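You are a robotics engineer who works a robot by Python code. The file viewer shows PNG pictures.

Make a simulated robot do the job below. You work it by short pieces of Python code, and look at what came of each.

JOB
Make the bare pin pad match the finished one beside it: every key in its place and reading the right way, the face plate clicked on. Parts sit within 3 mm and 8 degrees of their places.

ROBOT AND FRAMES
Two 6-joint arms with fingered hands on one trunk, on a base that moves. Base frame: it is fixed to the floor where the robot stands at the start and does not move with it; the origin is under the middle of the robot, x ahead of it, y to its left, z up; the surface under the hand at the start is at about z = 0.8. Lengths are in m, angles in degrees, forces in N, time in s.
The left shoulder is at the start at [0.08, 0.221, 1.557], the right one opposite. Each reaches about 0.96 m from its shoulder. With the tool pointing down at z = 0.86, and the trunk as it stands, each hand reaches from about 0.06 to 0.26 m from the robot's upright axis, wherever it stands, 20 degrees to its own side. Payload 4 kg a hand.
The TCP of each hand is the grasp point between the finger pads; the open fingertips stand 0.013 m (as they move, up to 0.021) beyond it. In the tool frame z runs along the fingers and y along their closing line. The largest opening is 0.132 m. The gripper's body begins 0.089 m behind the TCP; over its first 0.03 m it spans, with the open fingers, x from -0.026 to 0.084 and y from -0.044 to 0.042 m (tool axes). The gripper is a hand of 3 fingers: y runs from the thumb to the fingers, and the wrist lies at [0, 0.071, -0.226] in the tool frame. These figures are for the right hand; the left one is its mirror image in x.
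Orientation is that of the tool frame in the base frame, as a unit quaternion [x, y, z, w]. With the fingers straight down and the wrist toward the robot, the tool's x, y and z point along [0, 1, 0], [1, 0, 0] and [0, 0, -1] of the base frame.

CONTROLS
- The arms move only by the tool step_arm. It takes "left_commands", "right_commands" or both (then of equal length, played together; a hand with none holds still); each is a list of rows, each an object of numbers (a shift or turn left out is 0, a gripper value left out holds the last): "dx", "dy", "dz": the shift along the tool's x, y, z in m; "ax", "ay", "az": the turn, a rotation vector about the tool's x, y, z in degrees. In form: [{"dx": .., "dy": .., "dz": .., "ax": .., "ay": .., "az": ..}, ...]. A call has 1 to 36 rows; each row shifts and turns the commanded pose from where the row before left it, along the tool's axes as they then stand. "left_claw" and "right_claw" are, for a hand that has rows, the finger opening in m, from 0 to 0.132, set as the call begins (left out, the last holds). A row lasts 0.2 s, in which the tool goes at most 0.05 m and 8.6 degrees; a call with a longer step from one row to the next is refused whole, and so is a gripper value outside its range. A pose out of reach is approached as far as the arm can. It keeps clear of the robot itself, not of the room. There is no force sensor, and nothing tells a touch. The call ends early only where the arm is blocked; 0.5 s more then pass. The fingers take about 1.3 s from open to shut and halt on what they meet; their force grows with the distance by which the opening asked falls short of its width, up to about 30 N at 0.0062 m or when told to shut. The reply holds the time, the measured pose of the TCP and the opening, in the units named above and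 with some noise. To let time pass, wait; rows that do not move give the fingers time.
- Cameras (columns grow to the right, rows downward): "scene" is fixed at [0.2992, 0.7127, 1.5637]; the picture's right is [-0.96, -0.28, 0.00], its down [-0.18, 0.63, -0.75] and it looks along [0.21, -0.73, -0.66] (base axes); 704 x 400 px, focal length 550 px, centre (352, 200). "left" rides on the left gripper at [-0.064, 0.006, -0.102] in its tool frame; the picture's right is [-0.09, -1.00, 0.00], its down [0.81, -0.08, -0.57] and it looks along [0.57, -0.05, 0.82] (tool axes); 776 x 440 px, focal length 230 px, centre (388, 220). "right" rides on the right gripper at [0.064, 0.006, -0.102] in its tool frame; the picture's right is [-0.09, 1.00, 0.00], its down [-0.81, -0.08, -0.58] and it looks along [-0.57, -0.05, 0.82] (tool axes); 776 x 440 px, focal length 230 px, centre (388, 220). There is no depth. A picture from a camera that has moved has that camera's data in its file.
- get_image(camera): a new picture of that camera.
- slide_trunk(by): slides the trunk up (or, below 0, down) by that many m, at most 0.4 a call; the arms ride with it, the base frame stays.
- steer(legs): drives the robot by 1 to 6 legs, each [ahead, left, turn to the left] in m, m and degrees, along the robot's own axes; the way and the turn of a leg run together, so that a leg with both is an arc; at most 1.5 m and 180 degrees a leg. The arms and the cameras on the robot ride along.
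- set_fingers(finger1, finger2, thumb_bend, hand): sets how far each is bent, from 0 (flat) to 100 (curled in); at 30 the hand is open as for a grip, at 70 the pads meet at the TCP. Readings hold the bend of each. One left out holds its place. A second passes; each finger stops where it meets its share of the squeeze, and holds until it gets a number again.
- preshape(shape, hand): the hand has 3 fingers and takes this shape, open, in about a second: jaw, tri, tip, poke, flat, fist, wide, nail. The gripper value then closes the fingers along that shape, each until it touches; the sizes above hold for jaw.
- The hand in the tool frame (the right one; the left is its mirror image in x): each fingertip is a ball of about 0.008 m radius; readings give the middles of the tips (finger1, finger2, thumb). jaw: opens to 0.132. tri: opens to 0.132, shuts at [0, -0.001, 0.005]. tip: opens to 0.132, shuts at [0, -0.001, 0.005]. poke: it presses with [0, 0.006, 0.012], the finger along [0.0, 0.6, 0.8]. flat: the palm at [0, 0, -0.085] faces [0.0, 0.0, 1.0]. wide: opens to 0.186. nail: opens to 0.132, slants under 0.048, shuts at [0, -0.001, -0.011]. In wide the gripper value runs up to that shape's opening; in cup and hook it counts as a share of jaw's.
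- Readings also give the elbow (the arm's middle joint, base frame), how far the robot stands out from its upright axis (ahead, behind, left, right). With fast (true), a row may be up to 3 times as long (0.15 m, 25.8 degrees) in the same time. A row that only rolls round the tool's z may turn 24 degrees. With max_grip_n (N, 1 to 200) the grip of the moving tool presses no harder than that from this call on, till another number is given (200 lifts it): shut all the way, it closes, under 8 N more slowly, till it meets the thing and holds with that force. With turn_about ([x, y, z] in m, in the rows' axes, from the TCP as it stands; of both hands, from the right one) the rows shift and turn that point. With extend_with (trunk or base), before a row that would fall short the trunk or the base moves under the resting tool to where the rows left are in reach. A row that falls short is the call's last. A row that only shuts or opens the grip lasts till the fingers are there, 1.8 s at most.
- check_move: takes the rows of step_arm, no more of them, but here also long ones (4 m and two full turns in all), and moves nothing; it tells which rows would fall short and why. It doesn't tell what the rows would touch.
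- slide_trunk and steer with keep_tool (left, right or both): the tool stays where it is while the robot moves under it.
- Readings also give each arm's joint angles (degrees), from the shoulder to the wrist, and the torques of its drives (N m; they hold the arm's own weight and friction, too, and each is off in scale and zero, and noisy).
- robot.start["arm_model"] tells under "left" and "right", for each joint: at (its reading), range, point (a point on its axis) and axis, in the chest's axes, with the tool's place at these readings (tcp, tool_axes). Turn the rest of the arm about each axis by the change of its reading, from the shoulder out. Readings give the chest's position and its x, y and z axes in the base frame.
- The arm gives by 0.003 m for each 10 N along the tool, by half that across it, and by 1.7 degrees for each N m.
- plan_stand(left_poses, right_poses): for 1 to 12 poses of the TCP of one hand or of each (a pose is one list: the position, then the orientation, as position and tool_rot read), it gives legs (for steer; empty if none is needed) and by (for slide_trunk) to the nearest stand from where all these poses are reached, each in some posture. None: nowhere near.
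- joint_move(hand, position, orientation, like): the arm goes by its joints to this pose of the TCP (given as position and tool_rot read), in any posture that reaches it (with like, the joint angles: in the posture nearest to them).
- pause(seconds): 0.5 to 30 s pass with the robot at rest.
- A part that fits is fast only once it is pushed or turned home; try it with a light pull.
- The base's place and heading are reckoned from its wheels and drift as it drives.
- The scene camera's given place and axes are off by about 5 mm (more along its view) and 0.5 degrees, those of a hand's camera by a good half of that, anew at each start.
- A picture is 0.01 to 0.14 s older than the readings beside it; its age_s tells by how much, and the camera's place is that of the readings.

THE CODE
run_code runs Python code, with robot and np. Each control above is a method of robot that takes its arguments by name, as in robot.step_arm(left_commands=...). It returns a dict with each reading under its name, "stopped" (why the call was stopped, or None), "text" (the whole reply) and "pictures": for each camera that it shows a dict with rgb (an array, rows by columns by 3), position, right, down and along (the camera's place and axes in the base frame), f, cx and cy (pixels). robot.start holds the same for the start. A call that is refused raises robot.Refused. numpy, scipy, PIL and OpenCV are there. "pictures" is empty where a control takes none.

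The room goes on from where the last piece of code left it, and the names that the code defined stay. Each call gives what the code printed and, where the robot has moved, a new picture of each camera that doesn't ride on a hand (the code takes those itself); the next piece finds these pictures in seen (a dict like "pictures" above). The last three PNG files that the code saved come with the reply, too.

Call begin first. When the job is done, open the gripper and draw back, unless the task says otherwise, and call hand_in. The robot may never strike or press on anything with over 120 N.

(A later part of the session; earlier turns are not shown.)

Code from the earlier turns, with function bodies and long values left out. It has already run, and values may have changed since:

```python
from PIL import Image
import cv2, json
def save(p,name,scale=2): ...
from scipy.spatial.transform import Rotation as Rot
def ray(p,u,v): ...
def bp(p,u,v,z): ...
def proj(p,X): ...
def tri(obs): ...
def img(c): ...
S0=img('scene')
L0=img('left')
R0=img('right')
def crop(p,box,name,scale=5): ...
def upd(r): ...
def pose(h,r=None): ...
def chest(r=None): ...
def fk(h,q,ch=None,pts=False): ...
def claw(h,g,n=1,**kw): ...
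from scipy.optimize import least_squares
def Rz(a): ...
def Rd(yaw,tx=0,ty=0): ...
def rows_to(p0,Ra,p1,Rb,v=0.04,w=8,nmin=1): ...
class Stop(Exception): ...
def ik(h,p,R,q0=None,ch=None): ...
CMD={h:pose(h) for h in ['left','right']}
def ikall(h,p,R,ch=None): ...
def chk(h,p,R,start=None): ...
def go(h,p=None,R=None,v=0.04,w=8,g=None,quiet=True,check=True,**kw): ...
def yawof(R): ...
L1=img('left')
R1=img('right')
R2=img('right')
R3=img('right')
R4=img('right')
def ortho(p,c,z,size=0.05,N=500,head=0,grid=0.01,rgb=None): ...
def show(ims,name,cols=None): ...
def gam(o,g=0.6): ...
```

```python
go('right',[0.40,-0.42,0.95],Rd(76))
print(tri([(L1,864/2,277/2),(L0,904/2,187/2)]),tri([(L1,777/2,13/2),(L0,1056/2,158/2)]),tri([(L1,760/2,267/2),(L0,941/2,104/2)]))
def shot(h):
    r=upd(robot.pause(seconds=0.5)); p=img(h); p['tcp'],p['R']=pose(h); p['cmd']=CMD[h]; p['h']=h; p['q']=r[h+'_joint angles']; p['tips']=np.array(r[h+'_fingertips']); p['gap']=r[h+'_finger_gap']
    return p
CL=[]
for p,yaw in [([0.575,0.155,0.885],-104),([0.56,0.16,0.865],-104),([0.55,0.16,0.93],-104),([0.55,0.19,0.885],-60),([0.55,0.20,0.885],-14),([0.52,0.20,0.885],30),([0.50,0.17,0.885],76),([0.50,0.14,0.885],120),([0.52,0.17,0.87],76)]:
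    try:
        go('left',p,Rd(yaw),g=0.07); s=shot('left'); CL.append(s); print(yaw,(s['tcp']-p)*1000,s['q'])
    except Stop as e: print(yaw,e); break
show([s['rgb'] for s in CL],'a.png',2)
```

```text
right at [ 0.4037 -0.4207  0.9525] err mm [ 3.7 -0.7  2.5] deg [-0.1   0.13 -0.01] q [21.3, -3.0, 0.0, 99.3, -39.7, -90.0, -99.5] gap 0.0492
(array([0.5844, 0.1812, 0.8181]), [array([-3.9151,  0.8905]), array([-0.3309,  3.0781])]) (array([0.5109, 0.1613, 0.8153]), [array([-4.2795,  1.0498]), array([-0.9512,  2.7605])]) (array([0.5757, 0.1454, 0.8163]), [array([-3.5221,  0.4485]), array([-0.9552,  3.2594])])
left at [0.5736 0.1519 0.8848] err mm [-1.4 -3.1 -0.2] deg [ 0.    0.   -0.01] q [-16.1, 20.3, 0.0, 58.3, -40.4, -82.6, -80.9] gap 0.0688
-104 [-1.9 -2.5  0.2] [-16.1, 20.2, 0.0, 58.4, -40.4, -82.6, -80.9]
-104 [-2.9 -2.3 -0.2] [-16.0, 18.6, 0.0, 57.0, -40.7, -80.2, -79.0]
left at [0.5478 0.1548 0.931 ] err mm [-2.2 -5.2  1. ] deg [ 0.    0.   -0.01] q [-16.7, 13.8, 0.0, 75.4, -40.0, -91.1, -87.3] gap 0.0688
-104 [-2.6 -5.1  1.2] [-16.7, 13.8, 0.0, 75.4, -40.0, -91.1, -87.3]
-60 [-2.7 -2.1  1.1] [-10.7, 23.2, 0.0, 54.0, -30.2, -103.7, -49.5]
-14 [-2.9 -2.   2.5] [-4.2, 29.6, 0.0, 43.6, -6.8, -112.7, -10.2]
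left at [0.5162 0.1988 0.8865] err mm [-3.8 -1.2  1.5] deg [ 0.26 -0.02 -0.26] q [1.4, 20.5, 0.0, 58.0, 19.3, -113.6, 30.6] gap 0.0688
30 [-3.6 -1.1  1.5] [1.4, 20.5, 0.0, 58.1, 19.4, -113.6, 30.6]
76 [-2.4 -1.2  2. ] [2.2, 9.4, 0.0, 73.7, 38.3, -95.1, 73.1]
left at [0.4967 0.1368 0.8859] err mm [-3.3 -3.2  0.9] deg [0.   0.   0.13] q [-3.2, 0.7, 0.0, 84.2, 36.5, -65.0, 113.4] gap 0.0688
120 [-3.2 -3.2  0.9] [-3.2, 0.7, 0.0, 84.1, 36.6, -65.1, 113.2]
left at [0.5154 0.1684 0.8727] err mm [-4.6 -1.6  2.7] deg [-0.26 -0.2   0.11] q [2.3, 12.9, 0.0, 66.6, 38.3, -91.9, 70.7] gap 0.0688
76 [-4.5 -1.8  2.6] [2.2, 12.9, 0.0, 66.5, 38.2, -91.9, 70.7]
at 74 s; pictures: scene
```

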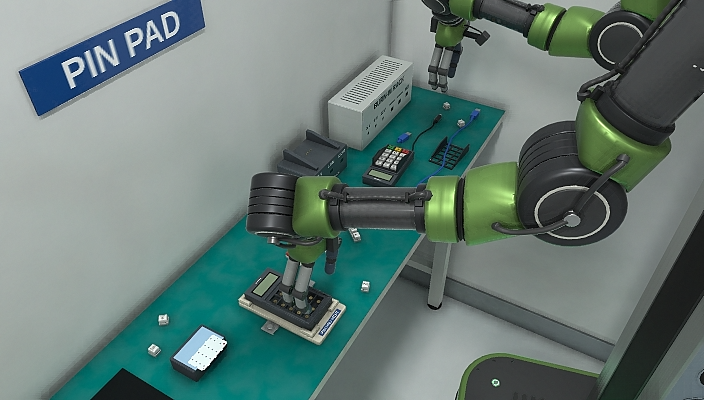

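View /workdir/runs/start0/a.png

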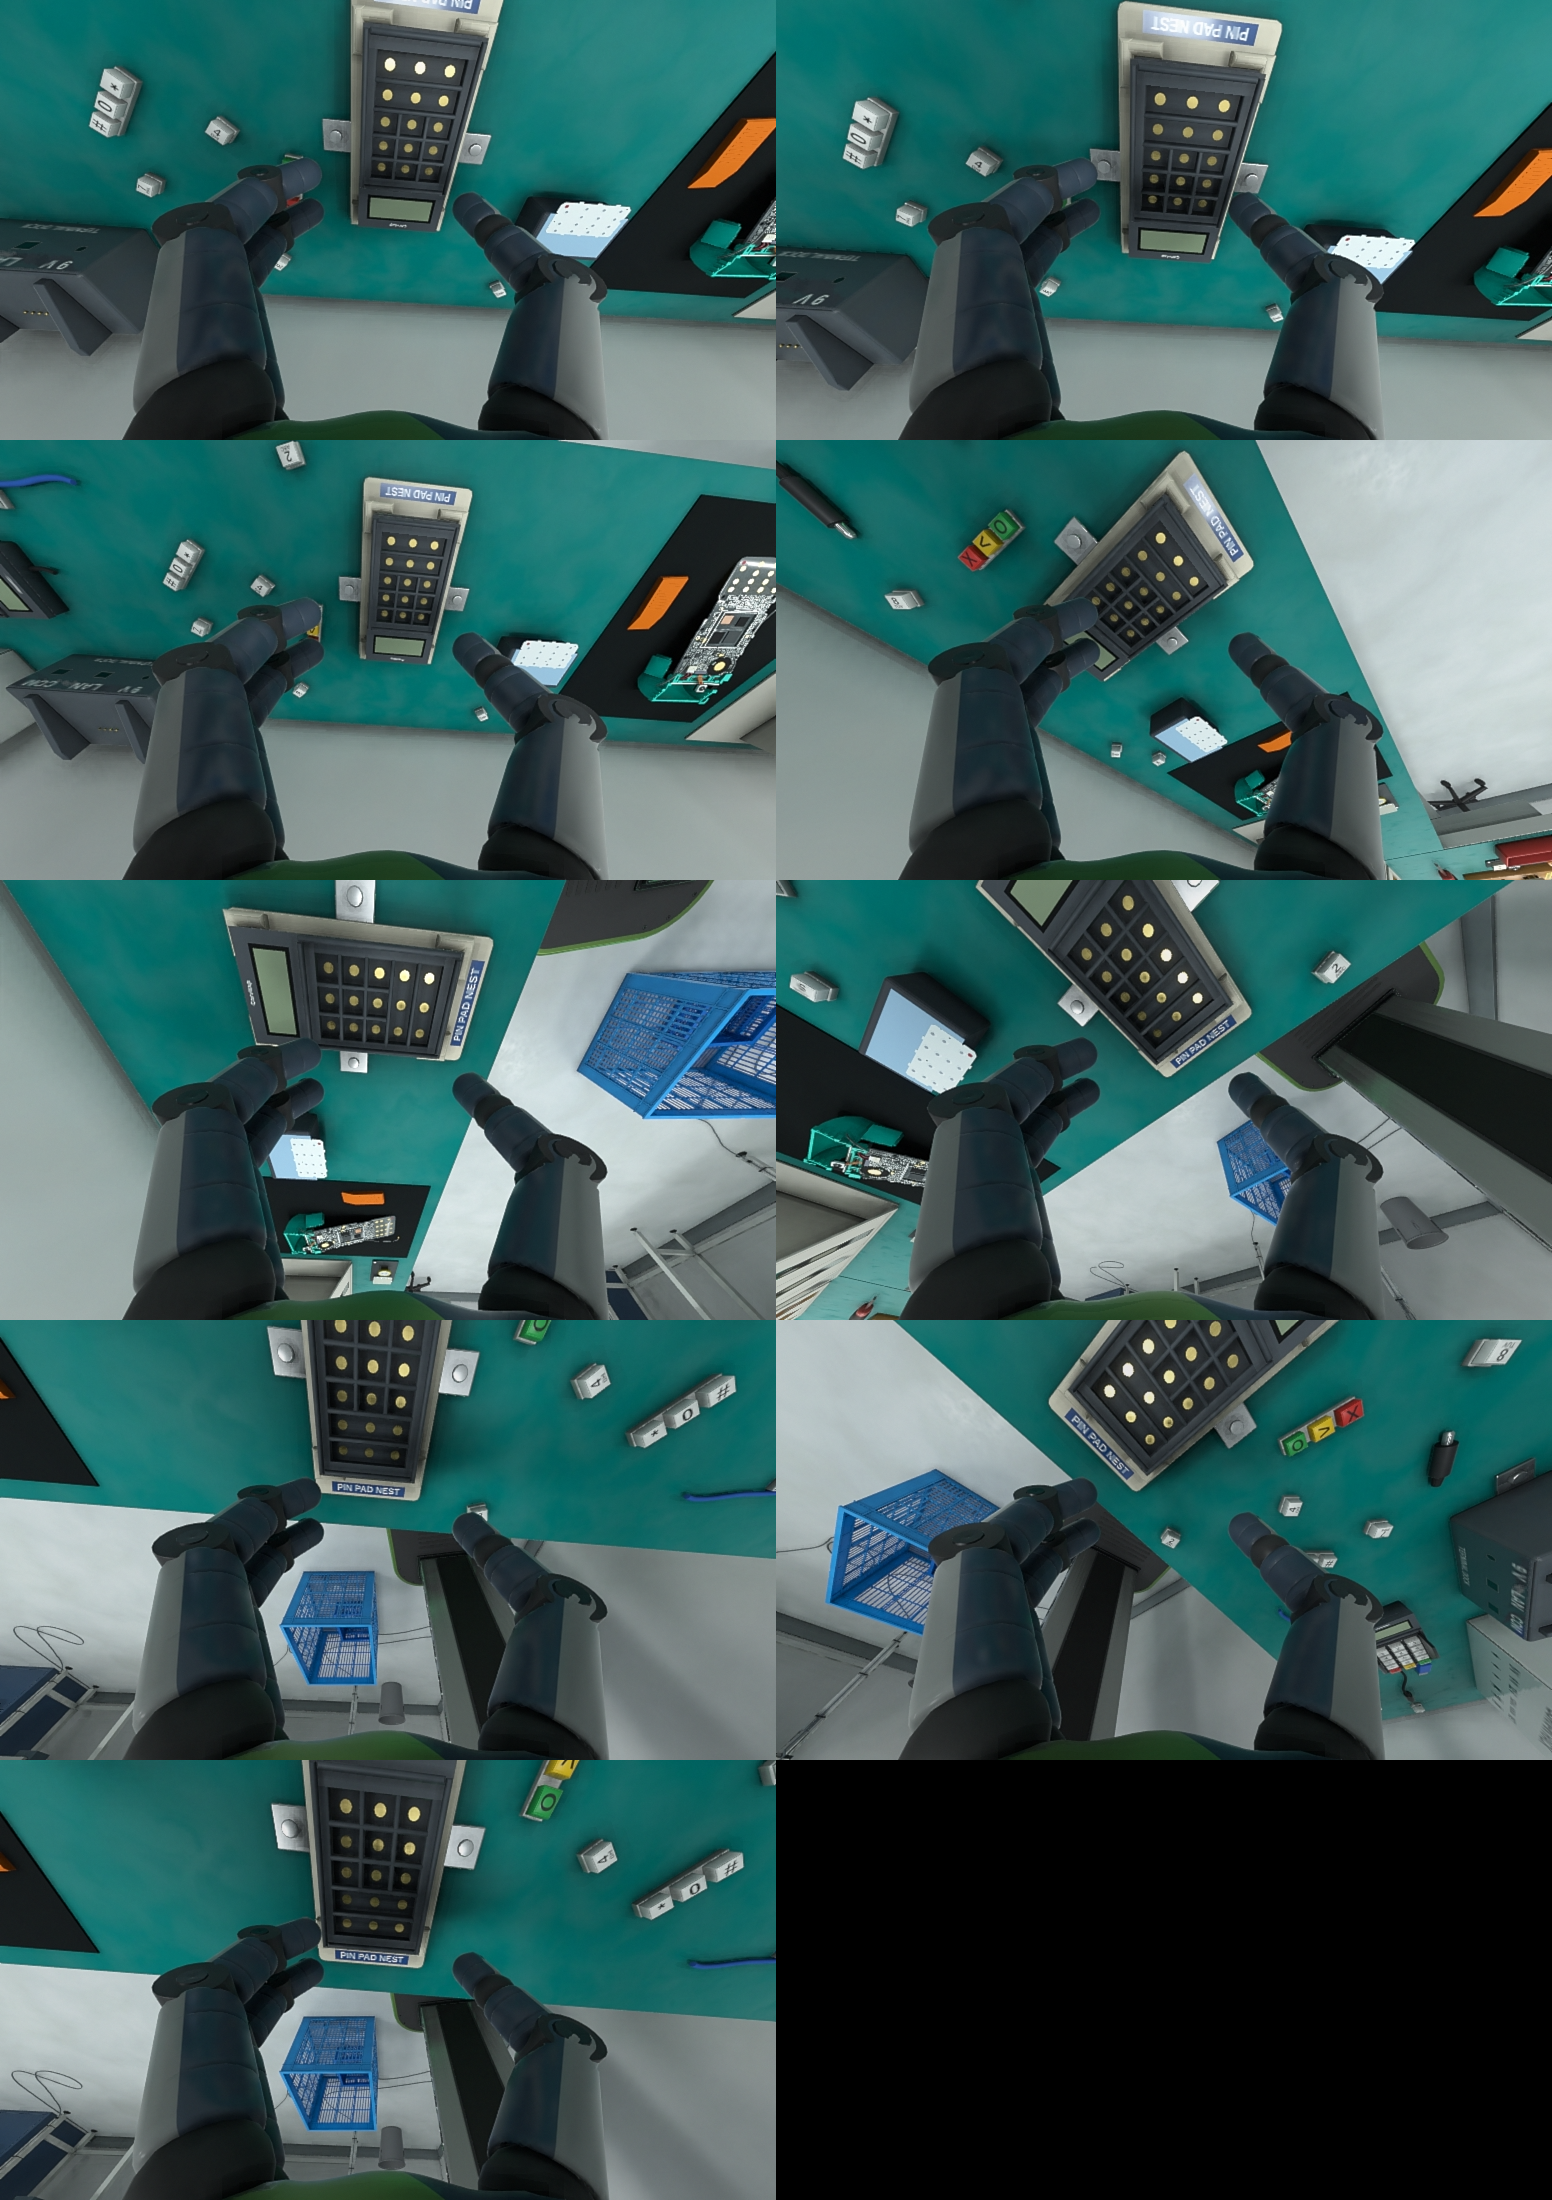

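```python
from scipy import ndimage as ndi
PAD=dict(c=np.array([0.547,0.1705,0.817]),head=-14.,pc=0.0175,pr=0.016)
def padpt(r,c,dz=0,P=None):
    "row 0..4 from the display, col 0..2 from the left"
    P=P or PAD
    up=Rz(P['head'])@np.array([1,0,0.]); rt=Rz(P['head'])@np.array([0,-1,0.])
    return P['c']+up*(2-r)*P['pr']+rt*(c-1)*P['pc']+np.array([0,0,dz])
IDX=[(r,c) for r in range(5) for c in range(3)]
def blobs(p,P=None,marg=25,idx=IDX):
    uv=proj(p,[padpt(r,c,0,P) for r,c in idx])
    im=p['rgb'].astype(float)
    s=im[...,0]+im[...,1]-0.8*im[...,2]
    s=cv2.GaussianBlur(s,(0,0),0.7)
    m=((im[...,0]-im[...,2]>12)&(im[...,0]>55))|((im[...,0]>200))
    m=ndi.binary_opening(m,np.ones((2,2)))
    lab,n=ndi.label(m); out=[]
    hull=cv2.convexHull(uv.astype(np.float32))
    for i,sl in enumerate(ndi.find_objects(lab)):
        mm=lab[sl]==i+1; a=mm.sum()
        if a<12 or a>400 or max(mm.shape)>26 or a<0.6*mm.size: continue
        y0,y1,x0,x1=sl[0].start-2,sl[0].stop+2,sl[1].start-2,sl[1].stop+2
        if y0<0 or x0<0 or y1>im.shape[0] or x1>im.shape[1]: continue
        if cv2.pointPolygonTest(hull,((x0+x1)/2,(y0+y1)/2),True)<-marg: continue
        w=im[y0:y1,x0:x1,0]; M=lab[y0:y1,x0:x1]==i+1; D=ndi.binary_dilation(M,iterations=1)
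        bg=np.median(w[ndi.binary_dilation(M,iterations=2)&~D]); fg=np.median(w[M])
        ww=np.clip((w-bg)/(fg-bg+1e-6)*1.6-0.3,0,1)*D
        if ww.sum()<5: continue
        yy,xx=np.mgrid[y0:y1,x0:x1]
        out.append([(xx*ww).sum()/ww.sum()+0.5,(yy*ww).sum()/ww.sum()+0.5])
    return uv,np.array(out).reshape(-1,2)
def match(p,P=None,maxs=12,tol=4,idx=IDX):
    uv,B=blobs(p,P,idx=idx)
    best=(0,None,0)
    if len(B)==0: return []
    for u in uv:
        for b in B:
            d=b-u
            if np.linalg.norm(d)>maxs: continue
            D=np.linalg.norm(uv[:,None]+d-B[None],axis=2); k=(D.min(1)<tol).sum()-D.min(1).clip(0,tol).mean()/10
            if k>best[0]: best=(k,d,D)
    if best[1] is None: return []
    D=best[2]
    return [(idx[i],B[D[i].argmin()]) for i in range(len(idx)) if D[i].min()<tol]
PAD['c']=np.array([0.547,0.1715,0.817])
ims=[]
for s in CL:
    s['m']=match(s); o=s['rgb'].copy()
    uv,B=blobs(s)
    for u in uv: cv2.circle(o,tuple(int(x) for x in u),1,(255,0,0),-1)
    for k,b in s['m']: cv2.circle(o,tuple(int(x) for x in b),1,(0,0,255),-1)
    print(len(B),len(s['m'])); ims.append(o[:240,250:520])
show(ims,'a.png',5)
```

```text
15 15
15 15
15 15
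15 15
15 15
15 14
13 9
12 9
15 11
at 74 s; pictures: a.png
```

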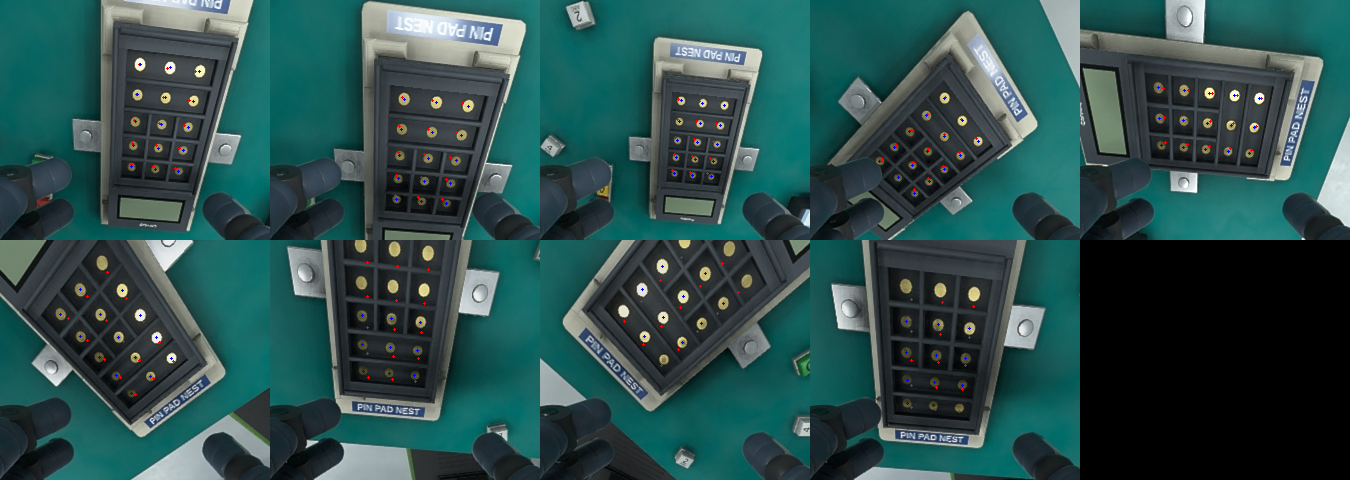

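```python
CAL={'left':np.zeros(6),'right':np.zeros(6)}
def camR(p): 
    M=np.array([p['right'],p['down'],p['along']]).T; u,_,vt=np.linalg.svd(M); return u@vt
def corr(p,x=None):
    if 'raw' in p: p0=p['raw']
    else: p0={k:p[k] for k in ('position','right','down','along')}
    x=CAL[p['h']] if x is None else x
    M=camR(p0); M2=M@Rot.from_rotvec(x[3:6]).as_matrix()
    q=dict(p); q['raw']=p0; q['position']=np.array(p0['position'])+M@x[:3]; q['right'],q['down'],q['along']=M2.T
    return q
def mkP(x): return dict(c=x[0:3],head=x[3],pc=x[4],pr=x[5])
def fitcal(views,x0,P0,per=False,fixpitch=False,ext=False):
    n=len(views)
    def f(x):
        P=mkP(x[6:12]); res=[]
        if fixpitch: P['pc'],P['pr']=P0['pc'],P0['pr']; res.append(x[10:12]-[P0['pc'],P0['pr']])
        for i,s in enumerate(views):
            q=corr(s,x[:6])
            if per:
                d=x[14+6*i:20+6*i]; q=dict(q); q['position']=q['position']+d[:3]; Rr=Rot.from_rotvec(d[3:]).as_matrix()
                for k in ('right','down','along'): q[k]=Rr@q[k]
                res.append(d[:3]/0.0007*0.3); res.append(d[3:]/0.002*0.3)
            uv=proj(q,[padpt(*k,0,P) for k,b in s['m']])
            if ext:
                c=np.array([q['cx'],q['cy']]); rr=((uv-c)**2).sum(1,keepdims=True)/q['f']**2; uv=c+(uv-c)*(1+x[12]+x[13]*rr)
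            res.append((uv-np.array([b for k,b in s['m']])).ravel())
        if not ext: res.append(x[12:14])
        return np.concatenate(res)
    x=np.r_[x0,P0['c'],P0['head'],P0['pc'],P0['pr'],0,0,np.zeros(6*n if per else 0)]
    s=least_squares(f,x,x_scale='jac'); return s.x,s.fun
for it in range(2):
    x,res=fitcal(CL,CAL['left'],PAD)
    print(x[:3]*1000,np.degrees(x[3:6]),x[6:12],'rms',res.std())
    CAL['left']=x[:6]; PAD=mkP(x[6:12])
    for s in CL: s['m']=match(corr(s),maxs=6,tol=3)
print([len(s['m']) for s in CL])
for per,ext in [(False,False),(True,False),(True,True)]:
    x,res=fitcal(CL,CAL['left'],PAD,per=per,ext=ext)
    print(per,ext,x[:3]*1000,np.degrees(x[3:6]),x[6:10],x[10:12]*1000,x[12:14],'rms',res.std())
    if per: print(np.c_[x[14:].reshape(-1,6)[:,:3]*1000,np.degrees(x[14:].reshape(-1,6)[:,3:])].round(2))
```

```text
[ 0.7586  7.1387 -4.4106] [ 0.3259 -0.2434 -0.4882] [  0.55     0.1728   0.8288 -13.6398   0.0182   0.0161] rms 0.7062335420865696
[ 0.6227 -6.2562 13.9603] [ 0.1733 -0.1611 -0.593 ] [  0.5501   0.1728   0.8063 -13.4602   0.0182   0.0162] rms 0.7519384041889013
[15, 15, 15, 15, 15, 15, 13, 12, 15]
False False [ 0.6227 -6.2561 13.9601] [ 0.1733 -0.1611 -0.593 ] [  0.5501   0.1728   0.8063 -13.4602] [18.1532 16.1717] [0. 0.] rms 0.7519384040903578
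True False [-0.2771 -8.5727 17.3363] [ 0.1145  0.0969 -0.4473] [  0.55     0.1727   0.8036 -13.5115] [18.022  16.0446] [-0.  0.] rms 0.11656081195351764
[[ 0.5   0.81  0.25  0.06 -0.05 -0.01]
 [-0.14  0.1   0.28 -0.   -0.03 -0.01]
 [-0.38 -0.23  0.14 -0.03  0.03  0.01]
 [ 0.65 -0.01 -0.25 -0.01 -0.04  0.  ]
 [ 0.06 -0.78  0.93 -0.05 -0.01  0.01]
 [ 0.13 -0.17 -0.17 -0.03 -0.01 -0.04]
 [-0.83 -0.22 -0.37 -0.03  0.04  0.03]
 [ 0.    0.34 -0.53  0.03  0.01  0.01]
 [ 0.02  0.17 -0.29 -0.01 -0.02 -0.01]]
True True [-0.2876 -8.5772 18.4684] [ 0.0406  0.0865 -0.4243] [  0.5501   0.1728   0.8031 -13.5381] [18.1461 16.1513] [-0.0112 -0.0042] rms 0.115771234730094
[[ 0.52  0.78  0.27  0.06 -0.05 -0.02]
 [-0.26  0.13  0.28  0.   -0.02 -0.02]
 [-0.3  -0.27  0.06 -0.03  0.02  0.  ]
 [ 0.59  0.04 -0.32 -0.01 -0.04  0.02]
 [ 0.09 -0.76  0.91 -0.04 -0.01  0.02]
 [ 0.12 -0.14 -0.14 -0.02 -0.01 -0.04]
 [-0.86 -0.23 -0.33 -0.03  0.04  0.03]
 [-0.06  0.3  -0.51  0.03  0.01  0.01]
 [ 0.16  0.15 -0.22 -0.01 -0.03  0.  ]]
at 74 s; pictures: none, as the robot has not moved
```

```python
CAL['left']=np.zeros(6); PAD=dict(c=np.array([0.55,0.1727,0.820]),head=-13.5,pc=0.018,pr=0.016)
go('left',[0.53,0.17,0.90],Rd(76))
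for p,yaw,tx,ty in [([0.53,0.17,0.90],76,0,-28),([0.50,0.17,0.90],76,0,22),([0.51,0.17,0.90],76,25,0),([0.51,0.17,0.90],76,-20,0),([0.53,0.17,0.87],76,0,-28),([0.53,0.17,0.89],76,0,0)]:
    try:
        go('left',p,Rd(yaw,tx,ty)); s=shot('left'); CL.append(s); s['m']=match(corr(s)); print(yaw,(s['tcp']-p)*1000,s['q'],len(s['m']))
    except Stop as e: print(yaw,tx,ty,e)
show([s['rgb'] for s in CL[9:]],'a.png',2)
V=[s for s in CL if len(s['m'])>5]
for it in range(2):
    x,res=fitcal(V,CAL['left'],PAD,per=True,fixpitch=True)
    print(x[:3]*1000,np.degrees(x[3:6]),x[6:10],x[10:12]*1000,x[12:14],'rms',res.std())
    CAL['left']=x[:6]; PAD=mkP(x[6:12])
    for s in V: s['m']=match(corr(s),maxs=6,tol=3)
print(np.c_[x[14:].reshape(-1,6)[:,:3]*1000,np.degrees(x[14:].reshape(-1,6)[:,3:])].round(2),[len(s['m']) for s in V])
```

```text
left at [0.5244 0.1686 0.9013] err mm [-5.6 -1.4  1.3] deg [-0.13 -0.1   0.11] q [2.1, 13.1, 0.0, 71.4, 38.5, -95.8, 73.9] gap 0.0688
left at [0.5258 0.1681 0.9028] err mm [-4.2 -1.9  2.8] deg [-0.15  0.03 -0.13] q [6.7, -1.8, 0.0, 85.0, 48.1, -79.2, 51.0] gap 0.0688
76 [-4.3 -1.6  2.8] [6.8, -1.9, 0.0, 85.1, 48.1, -79.2, 51.0] 15
left at [0.4965 0.1675 0.9009] err mm [-3.5 -2.5  0.9] deg [-0.01  0.08  0.07] q [-0.5, 24.5, 0.0, 51.6, 35.1, -104.2, 84.6] gap 0.0688
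76 [-3.1 -2.3  0.7] [-0.4, 24.6, 0.0, 51.4, 35.1, -104.1, 84.5] 9
left at [0.506  0.1689 0.9017] err mm [-4.  -1.1  1.7] deg [-0.03 -0.09 -0.21] q [12.4, 19.1, 0.0, 53.9, 57.2, -105.2, 62.4] gap 0.0689
76 [-4.  -1.1  1.7] [12.5, 19.1, 0.0, 53.9, 57.2, -105.3, 62.4] 15
left at [0.5064 0.1683 0.9021] err mm [-3.6 -1.7  2.1] deg [ 0.07 -0.1  -0.02] q [-8.4, 7.3, 0.0, 80.7, 19.8, -90.0, 84.0] gap 0.0689
76 [-3.9 -1.8  2. ] [-8.4, 7.3, 0.0, 80.7, 19.8, -90.0, 84.0] 15
76 [-3.  -2.4  1.6] [6.4, -0.4, 0.0, 78.2, 48.6, -75.2, 47.0] 15
76 [-2.1 -1.7  1.7] [2.1, 14.0, 0.0, 68.4, 38.5, -94.3, 72.6] 15
[0.0238 1.1416 2.8378] [-0.0257 -0.2565  0.003 ] [  0.5499   0.1725   0.8214 -14.0669] [18. 16.] [-0.  0.] rms 0.16084238321389752
[0.0238 1.1416 2.8378] [-0.0257 -0.2565  0.003 ] [  0.5499   0.1725   0.8214 -14.0669] [18. 16.] [-0.  0.] rms 0.16084238324466016
[[ 0.4   0.73  0.11  0.06 -0.03 -0.01]
 [-0.08  0.13  0.14  0.01 -0.01 -0.01]
 [-0.47 -0.08 -0.08 -0.01  0.05  0.02]
 [ 0.67  0.1  -0.44 -0.   -0.03  0.01]
 [-0.15 -0.87  0.81 -0.05  0.01  0.02]
 [ 0.   -0.21 -0.27 -0.03 -0.01 -0.03]
 [-1.03 -0.31 -0.45 -0.03  0.05  0.03]
 [-0.09  0.24 -0.57  0.02  0.01  0.01]
 [-0.21 -0.04 -0.39 -0.02 -0.02  0.01]
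 [ 0.13  0.3   0.05  0.03 -0.01  0.01]
 [ 0.29 -0.27  1.38 -0.05  0.12 -0.15]
 [-0.49  0.73 -0.51  0.06  0.03  0.02]
 [ 0.76  0.12  0.67  0.02 -0.05  0.  ]
 [ 0.17 -0.66  0.01 -0.05 -0.01  0.03]
 [ 0.1   0.09 -0.46 -0.   -0.01  0.  ]] [15, 15, 15, 15, 15, 15, 13, 12, 15, 15, 9, 15, 15, 15, 15]
at 87 s; pictures: scene, a.png
```

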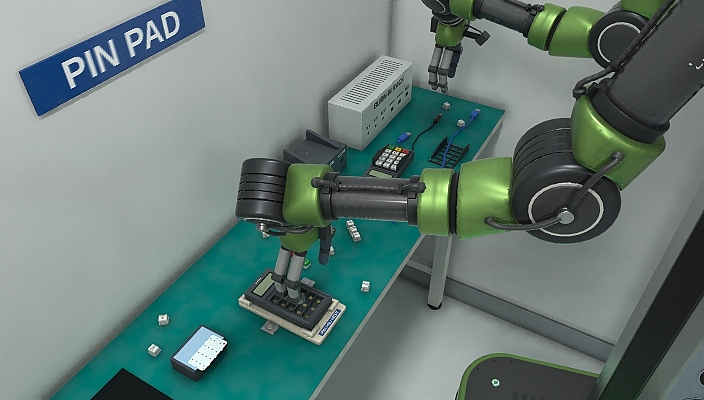

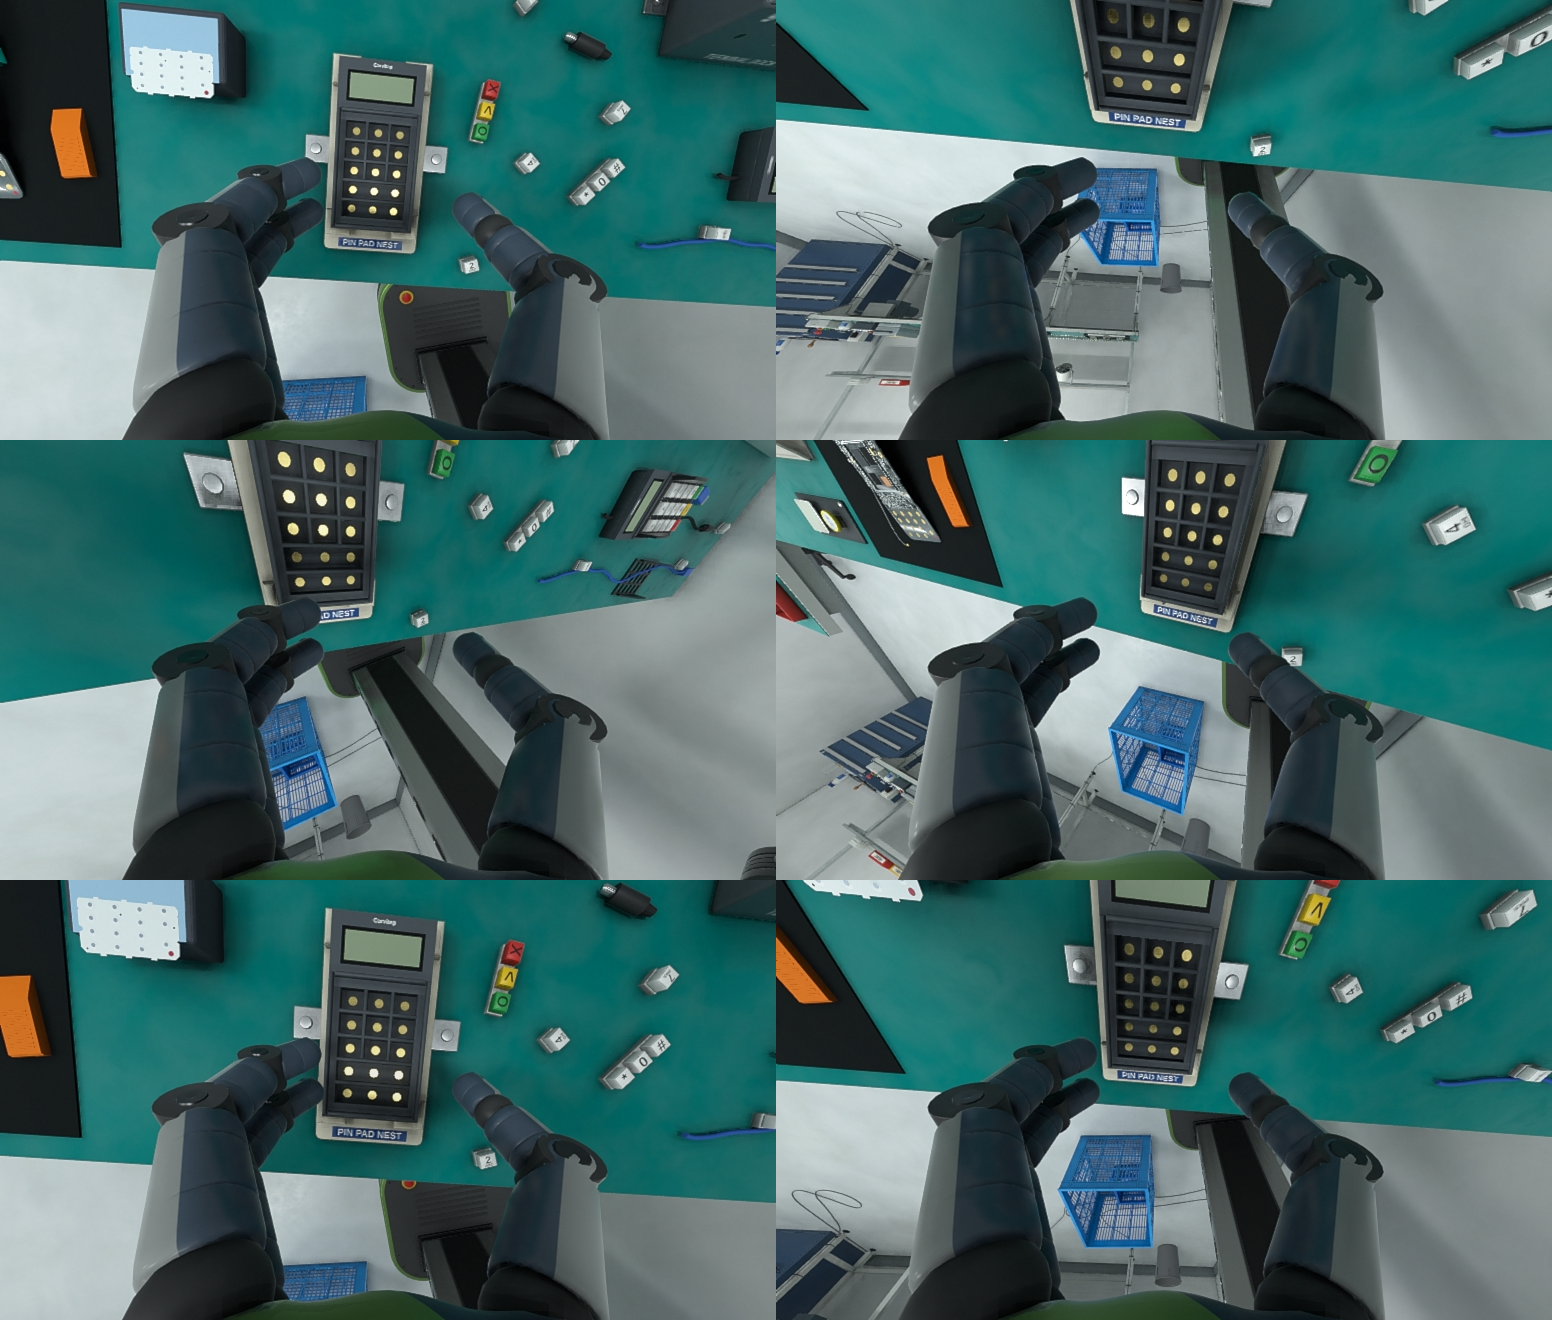

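```python
def shift(q,d):
    q=dict(q); q['position']=q['position']+d[:3]; Rr=Rot.from_rotvec(d[3:]).as_matrix()
    for k in ('right','down','along'): q[k]=Rr@q[k]
    return q
def refine(s,m=None,sp=0.002,sr=0.003):
    "camera pose in the pad's own (fixed) frame, from the dots"
    q=corr(s); m=m if m is not None else match(q,maxs=8,tol=3)
    def f(d): return np.r_[(proj(shift(q,d),[padpt(*k) for k,b in m])-np.array([b for k,b in m])).ravel()/0.2,d[:3]/sp,d[3:]/sr]
    r=least_squares(f,np.zeros(6),x_scale=1e-3,loss='soft_l1'); o=shift(q,r.x); o['d']=r.x; o['n']=len(m); o['rms']=r.fun[:-6].std()*0.2
    return o
CQ=[refine(s) for s in CL]
show([gam(ortho(CQ[i],PAD['c'],0.8214+0.006,(0.08,0.11),500,PAD['head']),0.5) for i in (1,4,8,13,11,12)],'a.png',3)
print([CQ[i]['position'] for i in (1,4,8,13,11,12)])
crop(CL[1],(340,40,520,240),'b.png',6)
crop(CL[12],(600,40,760,130),'c.png',8)
```

```text
[array([0.4966, 0.1682, 0.9634]), array([0.5379, 0.1383, 0.9865]), array([0.5764, 0.1608, 0.9715]), array([0.5351, 0.1715, 0.9878]), array([0.5781, 0.2006, 0.9897]), array([0.5587, 0.127 , 0.9975])]
at 87 s; pictures: a.png, b.png, c.png
```

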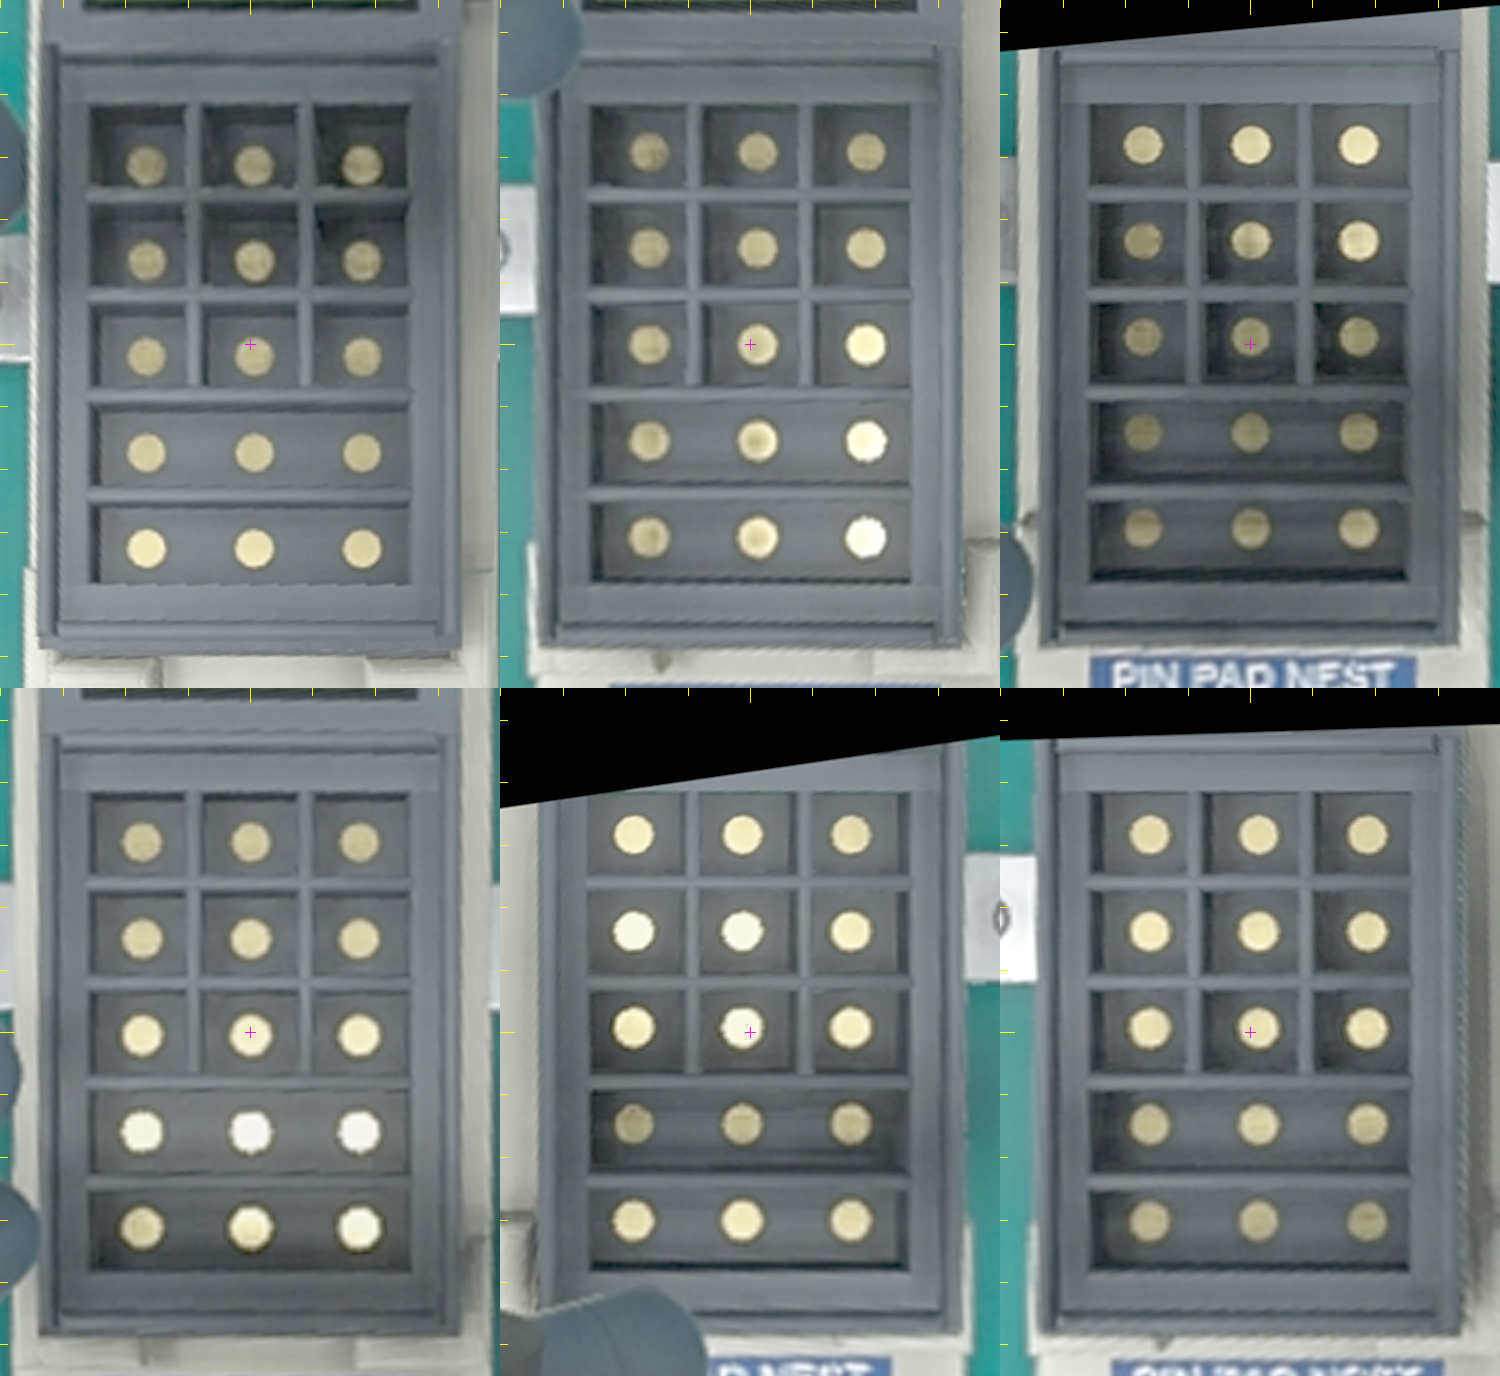

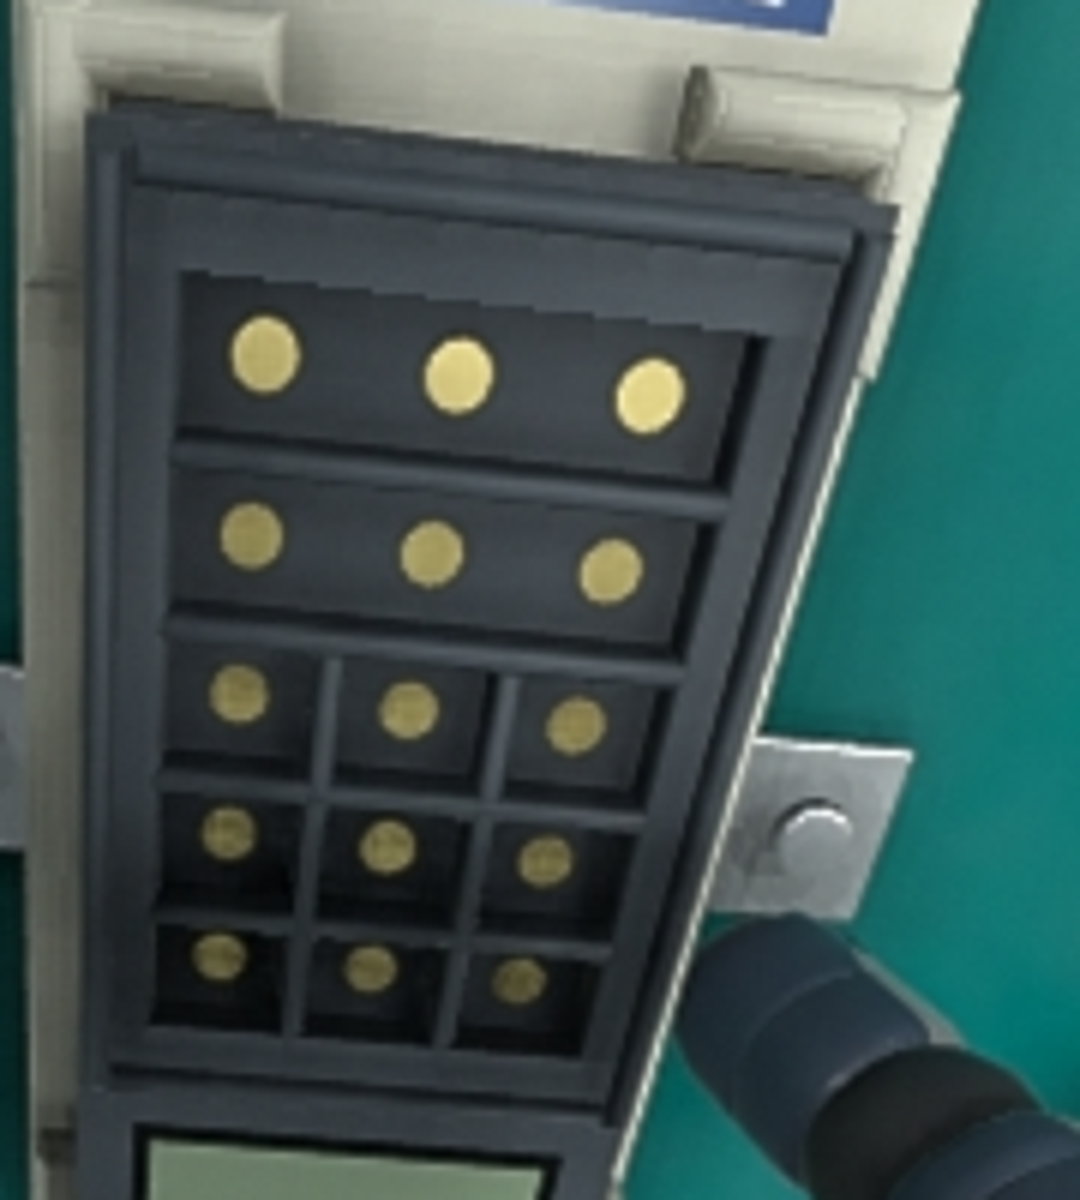

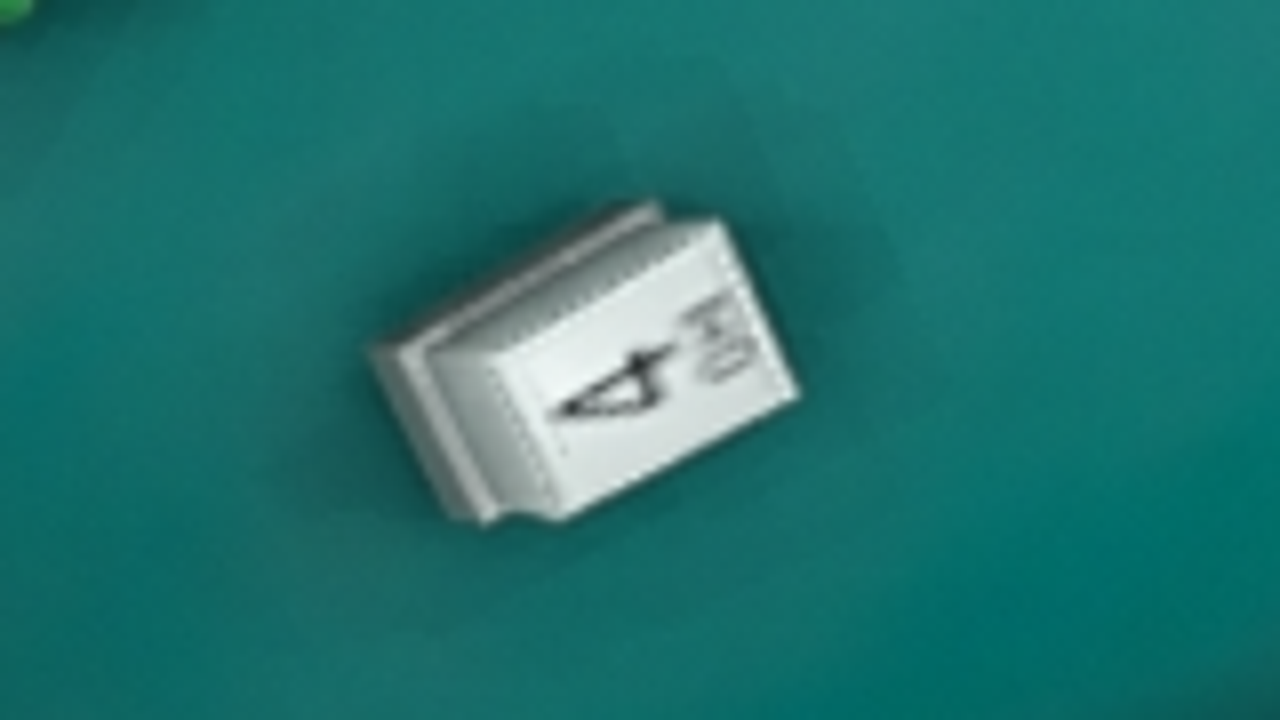

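```python
c4,_=tri([(CQ[12],600+620/8,40+375/8),(CQ[0],217,133),(CQ[8],597,1857-1760),(CQ[13],552,160)]);print(c4,_)
c4=np.array([0.5385,0.0345,0.814])
vs=(0,1,8,12,13,14)
show([ortho(CQ[i],c4,0.814,0.03,250,110,grid=0.005) for i in vs]+[ortho(CQ[i],c4,0.804,0.03,250,110,grid=0.005) for i in vs]+[ortho(CQ[i],c4,0.800,0.03,250,110,grid=0.005) for i in vs],'a.png',6)
```

```text
[0.5367 0.0307 0.8061] [array([-1.7313, -1.1352]), array([ 3.8125, -1.7524]), array([ 3.0416, -0.5101]), array([ 3.5133, -0.1616])]
at 87 s; pictures: a.png
```

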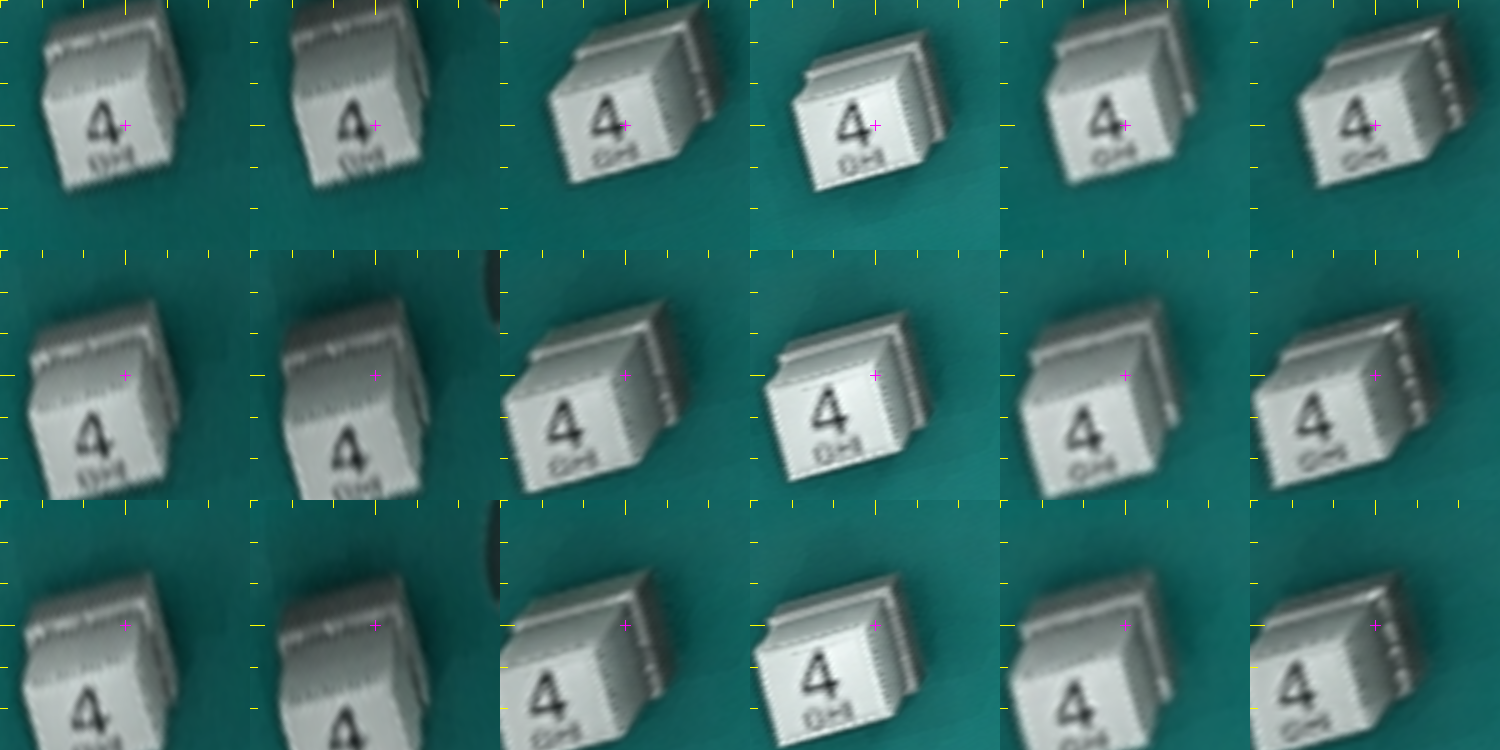

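```python
go('left',[0.62,0.25,0.93],Rd(60));go('left',[0.66,0.27,0.90],Rd(76))
A1=shot('left')
go('left',[0.66,0.27,0.90],Rd(90,0,-15)); A2=shot('left')
KP=dict(a=(0.758,0.256),b=(0.741,0.314),c=(0.674,0.019),d=(0.57,-0.053),e=(0.538,0.033),f=(0.451,0.097))
ims=[ortho(corr(A1),KP['a'],0.814,0.04,300),ortho(corr(A1),KP['b'],0.814,0.04,300),ortho(corr(A2),KP['a'],0.814,0.04,300),ortho(corr(A2),KP['b'],0.814,0.04,300),
 ortho(CQ[7],KP['c'],0.814,0.04,300),ortho(CQ[14],KP['d'],0.814,0.04,300),ortho(CQ[12],KP['e'],0.814,0.04,300),ortho(CQ[2],KP['f'],0.814,0.04,300),
 ortho(CQ[1],(0.51,-0.034),0.814,0.07,300),ortho(CQ[13],(0.589,0.066),0.814,0.07,300),ortho(R2,(0.439,-0.155),0.814,0.04,300),ortho(R4,(0.3564,-0.476),0.814,0.04,300),ortho(R4,(0.4027,-0.549),0.814,0.04,300)]
show(ims,'a.png',4); save(A2,'b.png')
```

```text
left at [0.6151 0.2516 0.9305] err mm [-4.9  1.6  0.5] deg [-0.14 -0.08 -0.02] q [9.3, 36.2, 0.0, 40.3, 30.8, -102.4, 50.2] gap 0.0689
Traceback (most recent call last):
  File "code17", line 2, in <module>
    go('left',[0.62,0.25,0.93],Rd(60));go('left',[0.66,0.27,0.90],Rd(76))
                                       ~~^^^^^^^^^^^^^^^^^^^^^^^^^^^^^^^^
  File "code8", line 9, in go
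    if 'every row is in reach' not in c['text']: raise Stop('CHECK '+c['text'])
                                                 ^^^^^^^^^^^^^^^^^^^^^^^^^^^^^^
Stop: CHECK left hand would fall short: row 2 (row 2: the arm is stretched; short by 0.026 m and 7.0 degrees; the last pose is in reach with the trunk moved by -0.15 m; with extend_with the robot looks for a place from which the rows are in reach)
left fingertips at the last pose, as now bent (base frame): [[0.678, 0.308, 0.897], [0.655, 0.313, 0.897], [0.646, 0.226, 0.898]]
at 89 s; pictures: scene
```

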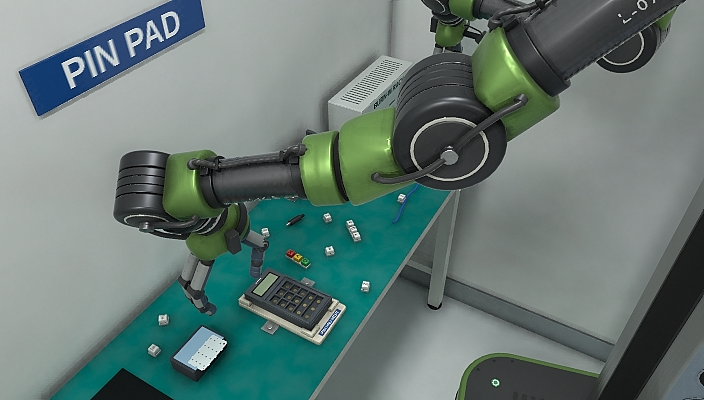

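```python
go('left',[0.58,0.23,0.91],Rd(0));go('left',[0.60,0.23,0.91],Rd(-80));go('left',[0.67,0.28,0.90],Rd(-120))
A1=shot('left')
go('left',[0.69,0.28,0.88],Rd(-135)); A2=shot('left')
KP=dict(a=(0.758,0.256),b=(0.741,0.314),c=(0.674,0.019),d=(0.57,-0.053),e=(0.538,0.033),f=(0.451,0.097))
ims=[ortho(corr(A1),KP['a'],0.814,0.04,300),ortho(corr(A1),KP['b'],0.814,0.04,300),ortho(corr(A2),KP['a'],0.814,0.04,300),ortho(corr(A2),KP['b'],0.814,0.04,300),
 ortho(CQ[7],KP['c'],0.814,0.04,300),ortho(CQ[14],KP['d'],0.814,0.04,300),ortho(CQ[12],KP['e'],0.814,0.04,300),ortho(CQ[2],KP['f'],0.814,0.04,300),
 ortho(CQ[1],(0.51,-0.034),0.814,0.07,300),ortho(CQ[13],(0.589,0.066),0.814,0.07,300),ortho(R2,(0.439,-0.155),0.814,0.04,300),ortho(R4,(0.3564,-0.476),0.814,0.04,300),ortho(R4,(0.4027,-0.549),0.814,0.04,300)]
show(ims,'a.png',4); save(A2,'b.png')
```

```text
left at [0.5751 0.2288 0.913 ] err mm [-4.9 -1.2  3. ] deg [-0.16 -0.16  0.32] q [0.9, 34.6, 0.0, 39.6, -0.3, -114.0, -0.8] gap 0.0689
left at [0.5966 0.2299 0.9108] err mm [-3.4 -0.1  0.8] deg [-0.13  0.22 -0.02] q [-6.5, 26.2, 0.0, 53.7, -37.9, -92.6, -71.0] gap 0.0689
left at [0.6879 0.2785 0.883 ] err mm [-2.1 -1.5  3. ] deg [0.15 0.06 0.08] q [0.8, 36.6, 0.0, 30.7, -40.5, -43.8, -111.8] gap 0.0689
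at 97 s; pictures: scene, a.png, b.png
```

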